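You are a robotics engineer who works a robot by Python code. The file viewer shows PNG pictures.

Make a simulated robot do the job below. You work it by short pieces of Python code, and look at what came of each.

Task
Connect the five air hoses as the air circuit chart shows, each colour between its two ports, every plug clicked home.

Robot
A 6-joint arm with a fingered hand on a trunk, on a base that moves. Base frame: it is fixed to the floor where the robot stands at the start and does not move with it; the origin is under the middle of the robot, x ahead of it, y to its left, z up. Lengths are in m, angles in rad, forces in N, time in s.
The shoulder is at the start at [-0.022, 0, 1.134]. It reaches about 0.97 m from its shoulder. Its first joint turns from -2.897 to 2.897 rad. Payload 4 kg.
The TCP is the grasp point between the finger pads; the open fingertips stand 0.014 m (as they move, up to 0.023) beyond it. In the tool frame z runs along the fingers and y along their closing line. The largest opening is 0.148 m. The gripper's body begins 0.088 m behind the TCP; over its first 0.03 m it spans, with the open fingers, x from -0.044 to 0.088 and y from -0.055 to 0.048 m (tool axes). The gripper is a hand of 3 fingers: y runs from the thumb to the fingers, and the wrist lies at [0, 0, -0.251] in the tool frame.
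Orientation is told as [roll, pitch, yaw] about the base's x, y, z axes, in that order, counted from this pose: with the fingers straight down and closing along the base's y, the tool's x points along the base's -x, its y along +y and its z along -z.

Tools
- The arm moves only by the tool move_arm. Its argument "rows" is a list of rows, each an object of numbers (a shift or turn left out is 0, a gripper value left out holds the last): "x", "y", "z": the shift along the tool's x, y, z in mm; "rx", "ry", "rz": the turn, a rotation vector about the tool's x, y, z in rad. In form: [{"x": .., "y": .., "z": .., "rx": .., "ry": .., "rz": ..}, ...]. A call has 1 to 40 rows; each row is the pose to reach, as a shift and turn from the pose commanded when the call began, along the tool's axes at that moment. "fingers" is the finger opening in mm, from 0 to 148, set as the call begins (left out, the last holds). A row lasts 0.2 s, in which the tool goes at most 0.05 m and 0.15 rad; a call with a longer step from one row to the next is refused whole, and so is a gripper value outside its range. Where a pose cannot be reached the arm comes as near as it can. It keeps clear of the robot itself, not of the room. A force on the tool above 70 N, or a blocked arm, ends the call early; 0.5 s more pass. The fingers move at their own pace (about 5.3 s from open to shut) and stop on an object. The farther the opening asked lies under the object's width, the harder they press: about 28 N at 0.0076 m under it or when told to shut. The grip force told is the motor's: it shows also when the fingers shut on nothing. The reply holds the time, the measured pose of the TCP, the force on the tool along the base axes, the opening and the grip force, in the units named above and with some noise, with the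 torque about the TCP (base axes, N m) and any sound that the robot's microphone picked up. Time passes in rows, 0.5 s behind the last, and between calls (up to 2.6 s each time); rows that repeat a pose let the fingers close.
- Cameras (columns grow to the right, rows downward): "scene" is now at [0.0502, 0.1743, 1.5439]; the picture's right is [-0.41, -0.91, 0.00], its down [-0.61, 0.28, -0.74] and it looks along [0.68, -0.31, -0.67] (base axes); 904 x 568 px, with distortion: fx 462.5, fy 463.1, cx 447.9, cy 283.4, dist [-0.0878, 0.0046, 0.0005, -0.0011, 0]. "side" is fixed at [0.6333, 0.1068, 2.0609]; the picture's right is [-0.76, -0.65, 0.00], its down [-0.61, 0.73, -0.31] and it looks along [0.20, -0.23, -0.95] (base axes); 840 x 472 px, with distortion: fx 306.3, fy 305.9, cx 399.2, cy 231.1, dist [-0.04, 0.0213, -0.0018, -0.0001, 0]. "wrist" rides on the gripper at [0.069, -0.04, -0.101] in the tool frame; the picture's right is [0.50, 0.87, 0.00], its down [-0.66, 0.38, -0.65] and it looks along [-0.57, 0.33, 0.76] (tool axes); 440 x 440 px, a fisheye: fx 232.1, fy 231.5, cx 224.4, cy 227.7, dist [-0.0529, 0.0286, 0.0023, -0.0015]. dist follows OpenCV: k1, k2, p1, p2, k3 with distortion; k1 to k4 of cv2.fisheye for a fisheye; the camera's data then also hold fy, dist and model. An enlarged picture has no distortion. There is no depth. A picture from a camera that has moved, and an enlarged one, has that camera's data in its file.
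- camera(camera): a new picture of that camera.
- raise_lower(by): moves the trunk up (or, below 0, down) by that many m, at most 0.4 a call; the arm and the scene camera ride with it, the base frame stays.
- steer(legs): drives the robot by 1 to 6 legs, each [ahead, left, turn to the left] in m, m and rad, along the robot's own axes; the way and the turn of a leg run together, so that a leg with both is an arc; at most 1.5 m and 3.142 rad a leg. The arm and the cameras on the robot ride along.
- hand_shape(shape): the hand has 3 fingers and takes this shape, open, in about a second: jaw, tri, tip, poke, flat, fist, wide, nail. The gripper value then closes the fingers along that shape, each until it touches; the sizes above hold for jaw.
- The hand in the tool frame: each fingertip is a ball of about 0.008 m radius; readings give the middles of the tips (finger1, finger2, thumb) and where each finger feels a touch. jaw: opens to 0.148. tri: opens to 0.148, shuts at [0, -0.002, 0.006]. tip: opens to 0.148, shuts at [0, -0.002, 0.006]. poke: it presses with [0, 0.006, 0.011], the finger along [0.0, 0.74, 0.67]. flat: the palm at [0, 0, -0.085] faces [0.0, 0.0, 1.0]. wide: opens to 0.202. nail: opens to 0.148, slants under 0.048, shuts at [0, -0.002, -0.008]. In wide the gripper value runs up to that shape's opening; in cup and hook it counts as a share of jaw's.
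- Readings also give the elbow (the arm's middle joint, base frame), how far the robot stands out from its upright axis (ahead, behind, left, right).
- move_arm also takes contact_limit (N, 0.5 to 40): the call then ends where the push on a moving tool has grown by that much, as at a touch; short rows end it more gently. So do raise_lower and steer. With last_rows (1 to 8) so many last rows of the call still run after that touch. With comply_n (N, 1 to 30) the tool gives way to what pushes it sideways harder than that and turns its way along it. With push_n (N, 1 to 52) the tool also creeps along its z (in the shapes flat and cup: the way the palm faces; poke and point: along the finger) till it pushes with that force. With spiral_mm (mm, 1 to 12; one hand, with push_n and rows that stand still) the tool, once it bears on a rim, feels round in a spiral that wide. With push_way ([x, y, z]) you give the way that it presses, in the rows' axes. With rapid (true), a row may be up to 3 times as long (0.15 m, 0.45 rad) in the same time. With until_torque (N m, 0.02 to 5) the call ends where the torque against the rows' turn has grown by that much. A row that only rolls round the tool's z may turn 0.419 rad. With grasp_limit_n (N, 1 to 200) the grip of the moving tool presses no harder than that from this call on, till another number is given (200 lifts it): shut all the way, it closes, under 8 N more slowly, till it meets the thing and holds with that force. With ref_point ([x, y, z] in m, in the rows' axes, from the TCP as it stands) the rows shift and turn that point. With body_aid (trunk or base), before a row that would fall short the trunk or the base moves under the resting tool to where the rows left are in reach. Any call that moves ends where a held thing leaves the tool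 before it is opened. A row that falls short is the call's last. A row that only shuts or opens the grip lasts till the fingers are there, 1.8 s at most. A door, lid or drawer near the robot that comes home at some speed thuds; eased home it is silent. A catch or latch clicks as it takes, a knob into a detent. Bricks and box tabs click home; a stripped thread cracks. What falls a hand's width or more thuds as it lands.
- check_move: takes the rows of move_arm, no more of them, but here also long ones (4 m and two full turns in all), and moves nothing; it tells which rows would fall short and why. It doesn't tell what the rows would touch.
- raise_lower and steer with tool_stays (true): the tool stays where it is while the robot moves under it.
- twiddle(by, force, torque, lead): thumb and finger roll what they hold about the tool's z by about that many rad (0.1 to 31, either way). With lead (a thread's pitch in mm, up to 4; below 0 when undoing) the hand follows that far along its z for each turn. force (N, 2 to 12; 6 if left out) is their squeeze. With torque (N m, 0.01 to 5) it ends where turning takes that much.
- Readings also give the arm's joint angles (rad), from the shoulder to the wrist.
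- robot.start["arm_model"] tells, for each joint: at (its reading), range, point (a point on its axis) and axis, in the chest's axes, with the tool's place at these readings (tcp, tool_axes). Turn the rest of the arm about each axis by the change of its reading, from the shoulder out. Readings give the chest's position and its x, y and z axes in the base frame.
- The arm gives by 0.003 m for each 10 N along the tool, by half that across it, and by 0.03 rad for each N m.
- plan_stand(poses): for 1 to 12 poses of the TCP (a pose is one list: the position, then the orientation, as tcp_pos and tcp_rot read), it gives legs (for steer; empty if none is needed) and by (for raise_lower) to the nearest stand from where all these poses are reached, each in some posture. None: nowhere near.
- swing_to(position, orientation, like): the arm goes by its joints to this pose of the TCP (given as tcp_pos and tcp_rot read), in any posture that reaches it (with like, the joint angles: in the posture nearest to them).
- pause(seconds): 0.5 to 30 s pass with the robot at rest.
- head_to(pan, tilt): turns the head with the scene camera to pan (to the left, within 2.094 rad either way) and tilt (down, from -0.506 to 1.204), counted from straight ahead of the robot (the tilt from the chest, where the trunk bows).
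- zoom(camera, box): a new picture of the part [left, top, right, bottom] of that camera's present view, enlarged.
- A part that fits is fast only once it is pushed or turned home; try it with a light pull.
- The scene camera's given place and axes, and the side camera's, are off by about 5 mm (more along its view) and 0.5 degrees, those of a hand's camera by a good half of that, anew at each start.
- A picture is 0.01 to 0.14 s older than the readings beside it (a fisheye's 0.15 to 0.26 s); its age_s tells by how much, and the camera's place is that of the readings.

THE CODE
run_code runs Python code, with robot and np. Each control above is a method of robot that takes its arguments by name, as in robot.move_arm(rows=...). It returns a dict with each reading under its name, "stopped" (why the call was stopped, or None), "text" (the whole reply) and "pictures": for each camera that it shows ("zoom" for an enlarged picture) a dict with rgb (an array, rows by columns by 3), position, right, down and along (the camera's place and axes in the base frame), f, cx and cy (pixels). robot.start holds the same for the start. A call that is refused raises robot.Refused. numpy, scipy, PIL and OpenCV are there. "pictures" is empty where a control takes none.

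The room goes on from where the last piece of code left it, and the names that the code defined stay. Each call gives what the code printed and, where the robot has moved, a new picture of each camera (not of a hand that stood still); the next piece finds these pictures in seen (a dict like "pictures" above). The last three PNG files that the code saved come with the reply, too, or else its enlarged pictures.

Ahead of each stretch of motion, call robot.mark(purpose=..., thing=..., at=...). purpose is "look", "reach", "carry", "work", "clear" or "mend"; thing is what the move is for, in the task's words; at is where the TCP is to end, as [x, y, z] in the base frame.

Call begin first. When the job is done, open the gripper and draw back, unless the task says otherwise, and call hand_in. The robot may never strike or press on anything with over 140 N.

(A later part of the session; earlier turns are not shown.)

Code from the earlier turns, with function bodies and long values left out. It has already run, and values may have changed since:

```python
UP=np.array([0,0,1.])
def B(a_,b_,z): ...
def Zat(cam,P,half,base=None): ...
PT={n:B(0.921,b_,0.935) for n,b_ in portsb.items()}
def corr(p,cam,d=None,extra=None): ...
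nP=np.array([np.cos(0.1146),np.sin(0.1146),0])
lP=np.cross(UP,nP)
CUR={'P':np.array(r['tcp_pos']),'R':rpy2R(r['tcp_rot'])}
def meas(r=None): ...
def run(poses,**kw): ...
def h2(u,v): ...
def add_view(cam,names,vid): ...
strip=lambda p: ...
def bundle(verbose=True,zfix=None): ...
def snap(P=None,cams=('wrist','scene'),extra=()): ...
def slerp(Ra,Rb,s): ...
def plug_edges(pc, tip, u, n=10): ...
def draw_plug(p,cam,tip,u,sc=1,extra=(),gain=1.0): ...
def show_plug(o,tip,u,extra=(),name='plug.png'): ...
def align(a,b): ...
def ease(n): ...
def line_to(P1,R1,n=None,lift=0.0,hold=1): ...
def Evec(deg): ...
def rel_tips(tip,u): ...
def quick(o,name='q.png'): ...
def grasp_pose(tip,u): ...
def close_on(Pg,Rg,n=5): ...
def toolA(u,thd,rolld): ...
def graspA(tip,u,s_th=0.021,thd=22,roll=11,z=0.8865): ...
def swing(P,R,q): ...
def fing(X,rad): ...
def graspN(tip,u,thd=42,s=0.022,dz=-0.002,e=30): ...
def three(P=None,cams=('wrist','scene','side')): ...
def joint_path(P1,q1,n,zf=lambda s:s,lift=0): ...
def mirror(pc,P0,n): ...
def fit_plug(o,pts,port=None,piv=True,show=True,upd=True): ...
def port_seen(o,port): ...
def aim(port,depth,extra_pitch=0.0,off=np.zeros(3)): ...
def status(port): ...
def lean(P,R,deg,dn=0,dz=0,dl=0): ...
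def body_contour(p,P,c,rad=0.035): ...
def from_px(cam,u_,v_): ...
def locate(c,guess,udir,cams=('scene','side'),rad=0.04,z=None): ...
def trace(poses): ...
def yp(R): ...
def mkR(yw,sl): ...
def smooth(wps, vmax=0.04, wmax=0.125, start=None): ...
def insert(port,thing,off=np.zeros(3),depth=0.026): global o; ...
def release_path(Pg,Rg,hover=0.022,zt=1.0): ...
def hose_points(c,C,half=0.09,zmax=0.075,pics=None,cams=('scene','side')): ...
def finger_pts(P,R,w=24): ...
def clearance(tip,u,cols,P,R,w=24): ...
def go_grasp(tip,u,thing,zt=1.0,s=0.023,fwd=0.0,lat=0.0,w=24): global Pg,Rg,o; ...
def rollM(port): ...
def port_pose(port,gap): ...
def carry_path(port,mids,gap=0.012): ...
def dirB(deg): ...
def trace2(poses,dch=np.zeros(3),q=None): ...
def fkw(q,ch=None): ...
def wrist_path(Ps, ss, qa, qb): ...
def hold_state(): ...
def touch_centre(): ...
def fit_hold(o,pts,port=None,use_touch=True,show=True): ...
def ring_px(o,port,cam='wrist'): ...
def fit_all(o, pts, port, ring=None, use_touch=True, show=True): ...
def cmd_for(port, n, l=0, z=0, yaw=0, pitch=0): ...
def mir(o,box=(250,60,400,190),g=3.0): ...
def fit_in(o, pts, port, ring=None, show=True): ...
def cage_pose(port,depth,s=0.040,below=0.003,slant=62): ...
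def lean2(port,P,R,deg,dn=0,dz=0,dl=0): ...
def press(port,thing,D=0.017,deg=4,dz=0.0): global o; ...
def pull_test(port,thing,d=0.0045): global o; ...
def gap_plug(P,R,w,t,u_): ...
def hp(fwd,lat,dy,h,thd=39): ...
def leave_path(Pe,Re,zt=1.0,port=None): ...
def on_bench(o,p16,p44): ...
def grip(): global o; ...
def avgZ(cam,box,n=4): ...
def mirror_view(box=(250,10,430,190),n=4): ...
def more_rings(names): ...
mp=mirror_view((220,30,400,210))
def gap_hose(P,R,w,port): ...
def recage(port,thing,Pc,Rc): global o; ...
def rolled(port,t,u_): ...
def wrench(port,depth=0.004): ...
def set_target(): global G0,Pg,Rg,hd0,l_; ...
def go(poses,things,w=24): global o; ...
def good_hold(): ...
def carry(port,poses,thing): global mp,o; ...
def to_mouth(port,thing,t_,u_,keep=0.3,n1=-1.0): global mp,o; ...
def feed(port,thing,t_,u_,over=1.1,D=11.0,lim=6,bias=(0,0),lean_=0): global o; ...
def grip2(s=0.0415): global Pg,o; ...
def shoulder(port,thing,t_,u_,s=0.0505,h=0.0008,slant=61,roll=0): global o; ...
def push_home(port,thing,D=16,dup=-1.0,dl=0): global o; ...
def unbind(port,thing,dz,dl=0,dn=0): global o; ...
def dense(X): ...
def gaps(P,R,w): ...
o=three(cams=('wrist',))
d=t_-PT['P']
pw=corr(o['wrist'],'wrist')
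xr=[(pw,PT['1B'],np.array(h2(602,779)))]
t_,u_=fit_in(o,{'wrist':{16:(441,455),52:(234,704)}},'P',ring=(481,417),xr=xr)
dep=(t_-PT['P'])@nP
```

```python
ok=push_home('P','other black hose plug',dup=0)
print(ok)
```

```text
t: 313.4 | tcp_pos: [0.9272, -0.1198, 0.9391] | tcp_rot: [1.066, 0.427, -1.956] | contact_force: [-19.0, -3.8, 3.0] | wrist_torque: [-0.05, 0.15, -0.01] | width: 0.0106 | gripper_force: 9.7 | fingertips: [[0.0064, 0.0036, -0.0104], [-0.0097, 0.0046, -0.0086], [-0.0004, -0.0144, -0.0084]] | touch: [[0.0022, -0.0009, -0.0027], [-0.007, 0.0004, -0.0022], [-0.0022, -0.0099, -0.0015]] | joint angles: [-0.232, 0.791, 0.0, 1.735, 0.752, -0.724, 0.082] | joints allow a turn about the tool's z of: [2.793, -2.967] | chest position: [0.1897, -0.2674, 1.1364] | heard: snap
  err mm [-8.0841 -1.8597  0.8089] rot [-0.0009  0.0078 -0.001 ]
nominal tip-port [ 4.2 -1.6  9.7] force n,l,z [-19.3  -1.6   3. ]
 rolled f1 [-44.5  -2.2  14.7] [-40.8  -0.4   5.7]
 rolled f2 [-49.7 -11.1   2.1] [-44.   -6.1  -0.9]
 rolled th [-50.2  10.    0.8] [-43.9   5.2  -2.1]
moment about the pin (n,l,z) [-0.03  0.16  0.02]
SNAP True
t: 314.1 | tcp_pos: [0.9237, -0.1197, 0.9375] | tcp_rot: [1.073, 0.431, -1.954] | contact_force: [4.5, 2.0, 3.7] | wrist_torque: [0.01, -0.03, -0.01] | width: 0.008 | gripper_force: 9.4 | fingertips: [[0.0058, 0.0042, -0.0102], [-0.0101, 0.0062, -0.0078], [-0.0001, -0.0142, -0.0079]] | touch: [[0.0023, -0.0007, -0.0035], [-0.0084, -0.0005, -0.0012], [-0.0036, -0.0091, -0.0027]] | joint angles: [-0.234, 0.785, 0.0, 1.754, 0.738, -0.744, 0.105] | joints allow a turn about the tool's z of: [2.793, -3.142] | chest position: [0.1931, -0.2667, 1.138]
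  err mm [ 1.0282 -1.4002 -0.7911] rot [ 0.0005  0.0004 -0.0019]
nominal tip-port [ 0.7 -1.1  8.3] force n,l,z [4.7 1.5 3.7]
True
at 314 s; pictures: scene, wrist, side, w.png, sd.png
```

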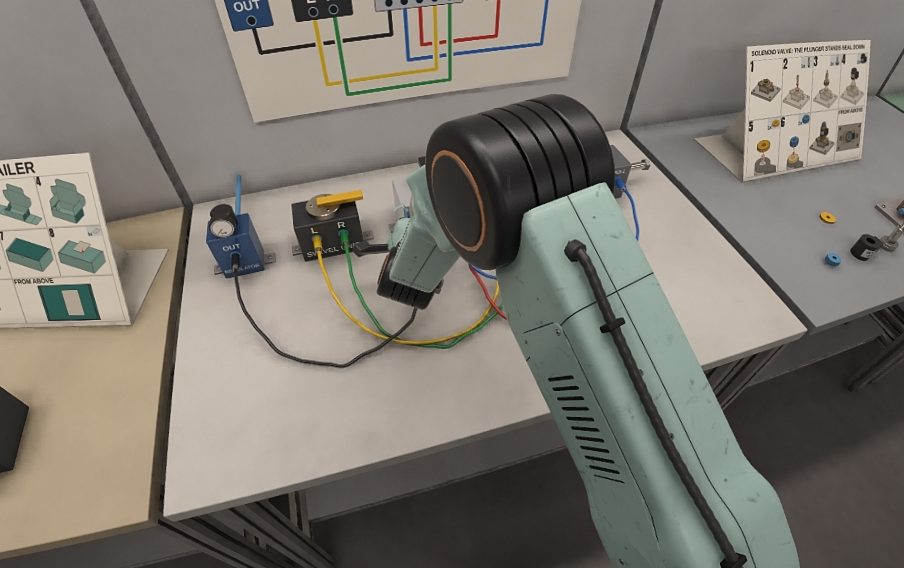

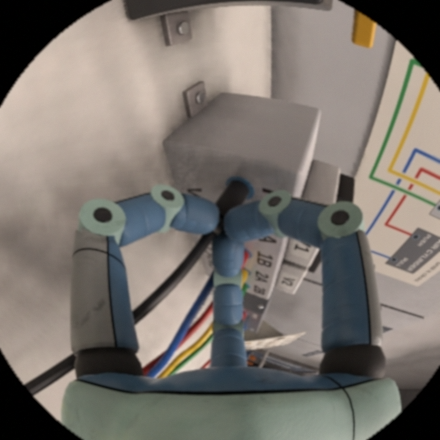

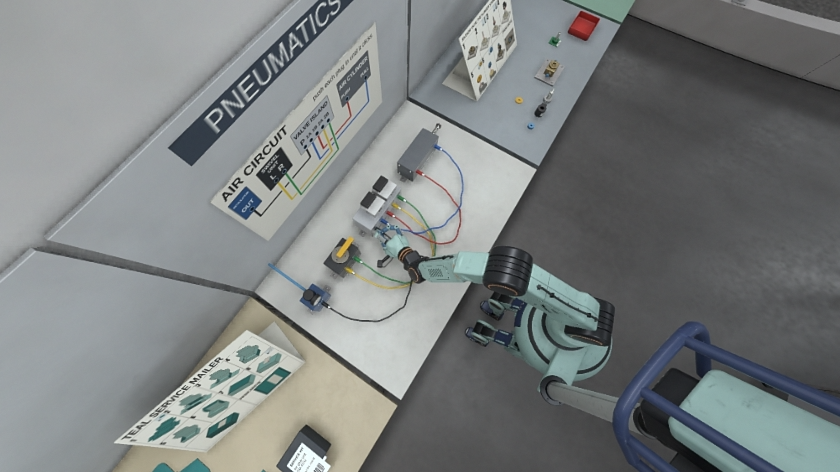

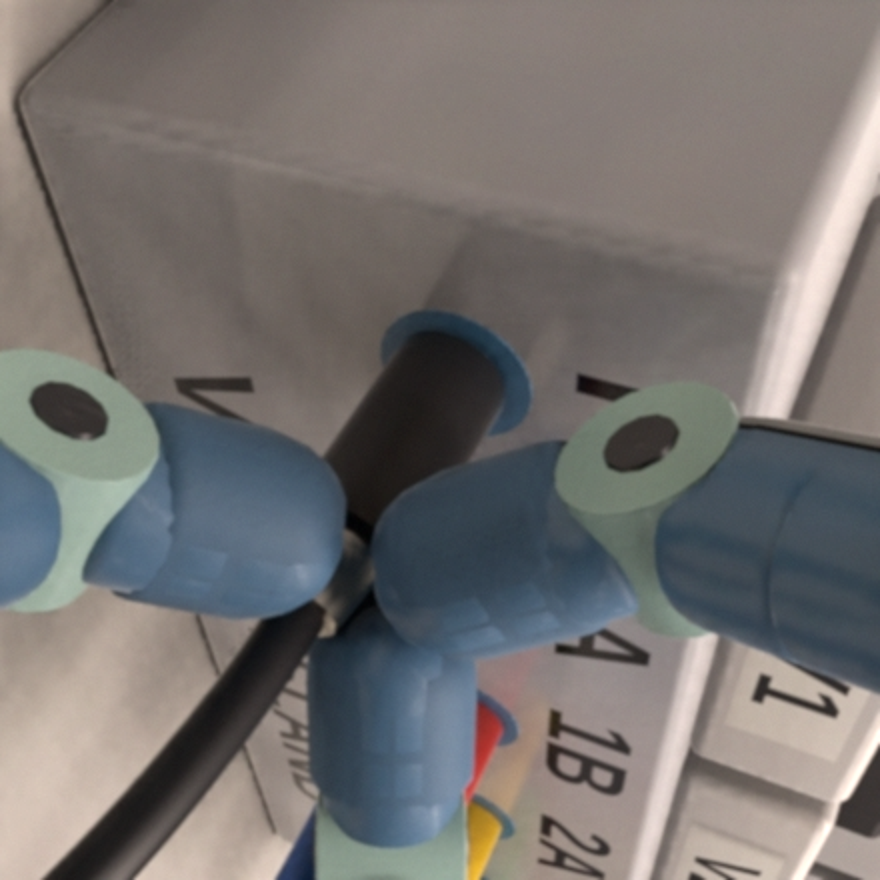

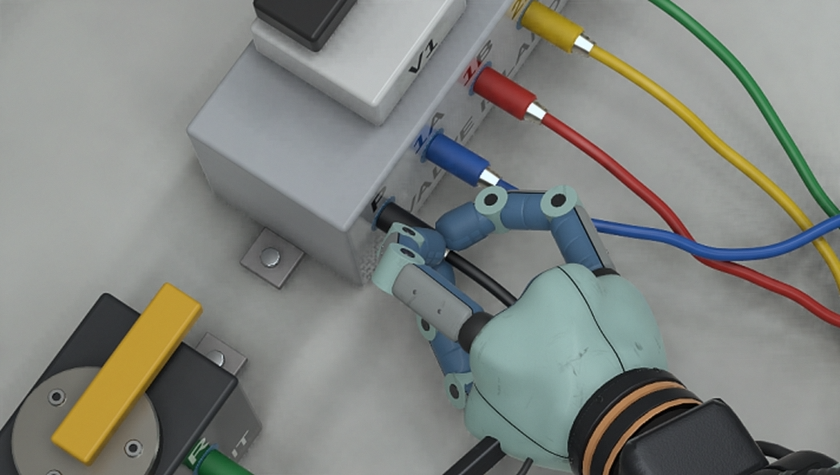

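```python
P0,R_0=meas()[0],CUR['R'];up=rollM('P')@UP;P0=CUR['P']+nP*((P0-CUR['P'])@nP)
a_=[(P0-0.002*nP,R_0),(P0-0.004*nP,R_0),(P0-0.007*nP+0.003*up,R_0),(P0-0.012*nP+0.012*up,R_0)]
Pu=P0-0.03*nP+0.02*(up-UP);Pu[2]=0.978
poses=a_+smooth([(Pu,R_0),(B(0.74,-0.17,1.06),R_0)],start=a_[-1])
assert trace(poses)
robot.mark(purpose='clear',thing='other black hose plug',at=poses[-1][0].tolist())
r=run(poses[:6],fingers=24);assert not r['stopped']
r=run(poses[6:],fingers=48)
```

```text
rows 11 ok True q end [-0.5   0.32  0.    2.25  1.03 -0.87  0.  ] max dq [0.06 0.07 0.   0.08 0.07 0.03 0.02] q5 -0.87 -0.75 step 0.034 0.0
t: 317.4 | tcp_pos: [0.8903, -0.113, 0.9796] | tcp_rot: [1.07, 0.429, -1.955] | contact_force: [-0.2, 0.1, -0.5] | wrist_torque: [0.03, 0.02, 0.0] | width: 0.0233 | gripper_force: 0.0 | fingertips: [[0.0166, 0.0094, -0.0089], [-0.0168, 0.0101, -0.0084], [0.0009, -0.0195, -0.008]] | joint angles: [-0.271, 0.653, 0.0, 1.881, 0.789, -0.75, 0.073] | joints allow a turn about the tool's z of: [2.793, -2.967] | chest position: [0.1919, -0.2662, 1.1376]
  err mm [-1.6273 -0.7932  0.6361] rot [-0.0004  0.0037 -0.0017]
t: 318.9 | tcp_pos: [0.7565, -0.0825, 1.0612] | tcp_rot: [1.071, 0.428, -1.953] | contact_force: [0.6, -0.8, 0.2] | wrist_torque: [0.0, -0.01, 0.04] | width: 0.0489 | gripper_force: 0.0 | fingertips: [[0.0283, 0.016, -0.0076], [-0.028, 0.0161, -0.0079], [-0.0002, -0.0326, -0.0083]] | joint angles: [-0.494, 0.311, 0.0, 2.246, 1.031, -0.862, -0.009] | joints allow a turn about the tool's z of: [2.967, -2.967] | chest position: [0.1919, -0.2661, 1.1375]
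  err mm [ 1.3556 -1.7277  1.2   ] rot [-0.0016  0.0032 -0.0001]
at 319 s; pictures: scene, wrist, side
```

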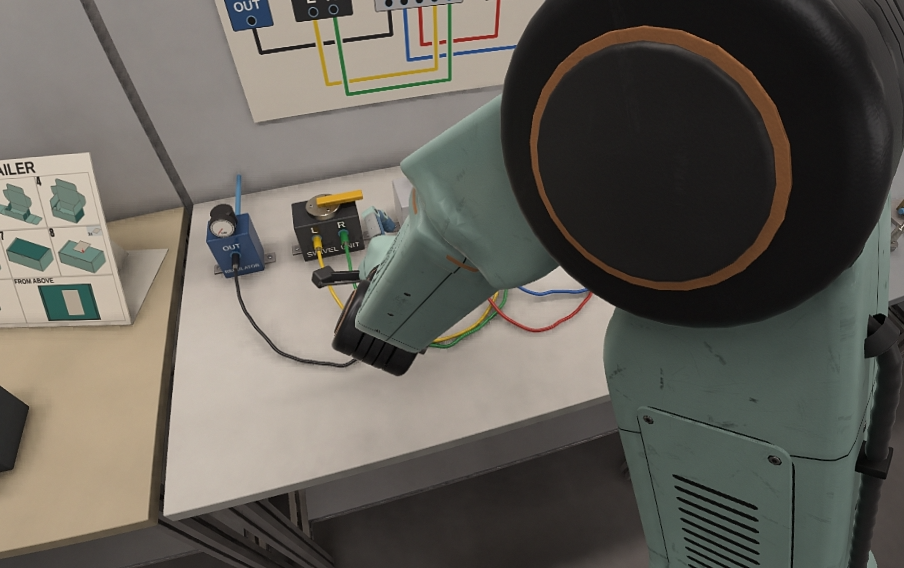

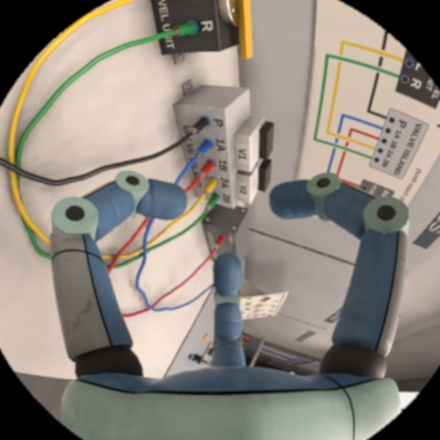

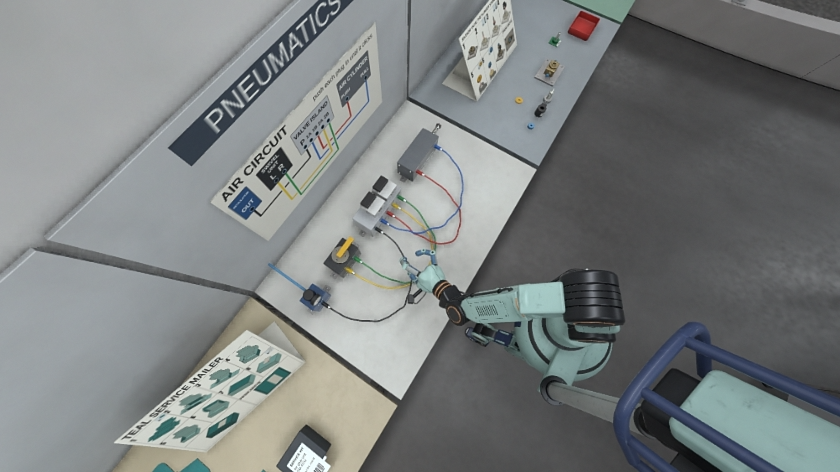

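```python
from PIL import Image, ImageDraw
base=robot.camera(camera='side')['pictures']['side']
names=['OUT','L','R','P','1A','1B','2A','2B','PUSH','PULL'];S=Image.new('RGB',(1500,600))
for i,n in enumerate(names):
    p=Zat('side',PT[n]-0.012*nP,22,base);im=Image.fromarray(p['rgb']);w,h=im.size;s=int(h*0.36)
    im=im.crop((w//2-s,h//2-s,w//2+s,h//2+s)).resize((300,300),Image.BICUBIC);ImageDraw.Draw(im).text((5,5),n,fill=(255,0,255));S.paste(im,((i%5)*300,(i//5)*300))
S.save('ports.png')
Image.fromarray(robot.zoom(camera='side',box=[190,15,420,245])['pictures']['zoom']['rgb']).resize((1260,708)).save('chart.png')
Image.fromarray(robot.zoom(camera='side',box=[270,115,500,345])['pictures']['zoom']['rgb']).resize((1260,708)).save('all.png')
```

```text
at 319 s; pictures: ports.png, chart.png, all.png
```

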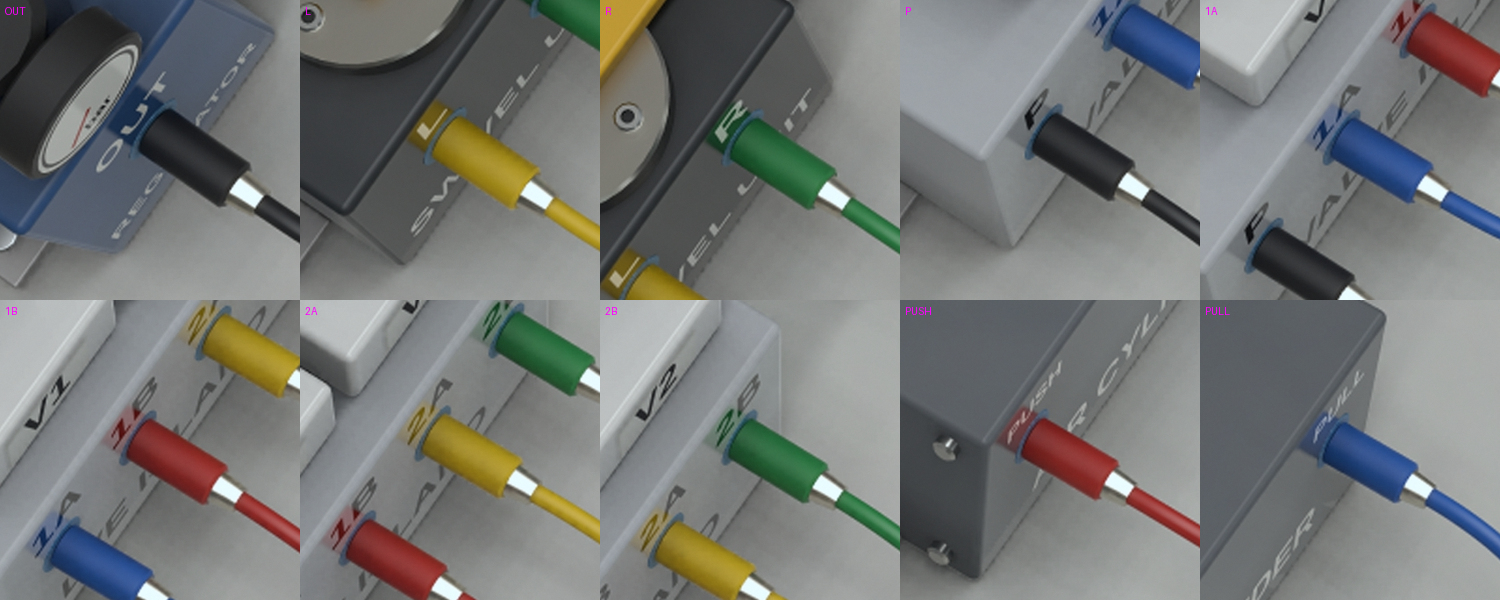

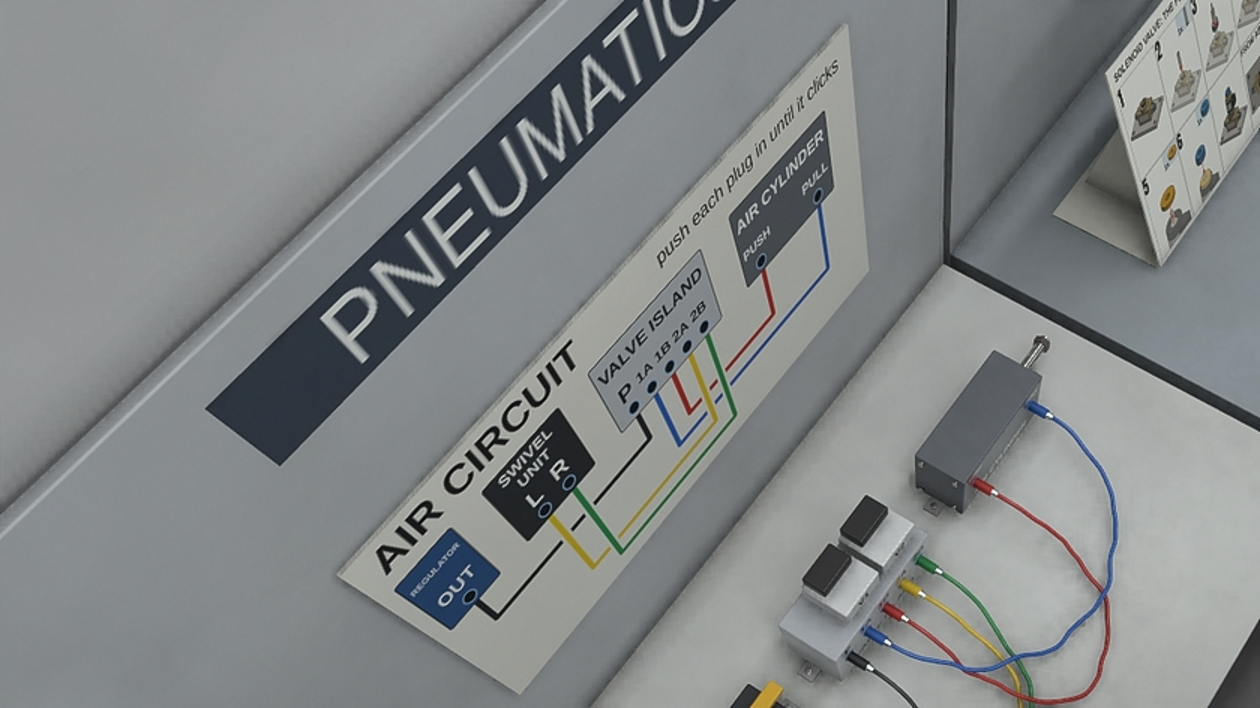

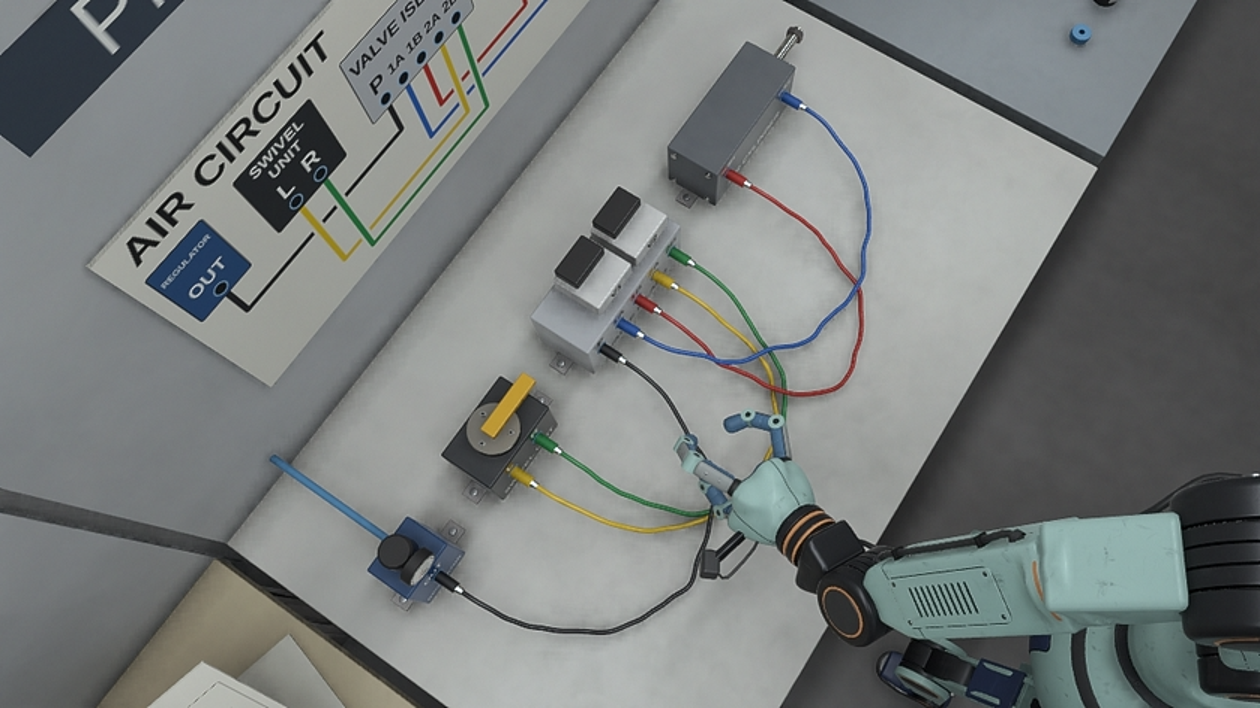

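Request:
hand_in()

```text
Handed in.
```

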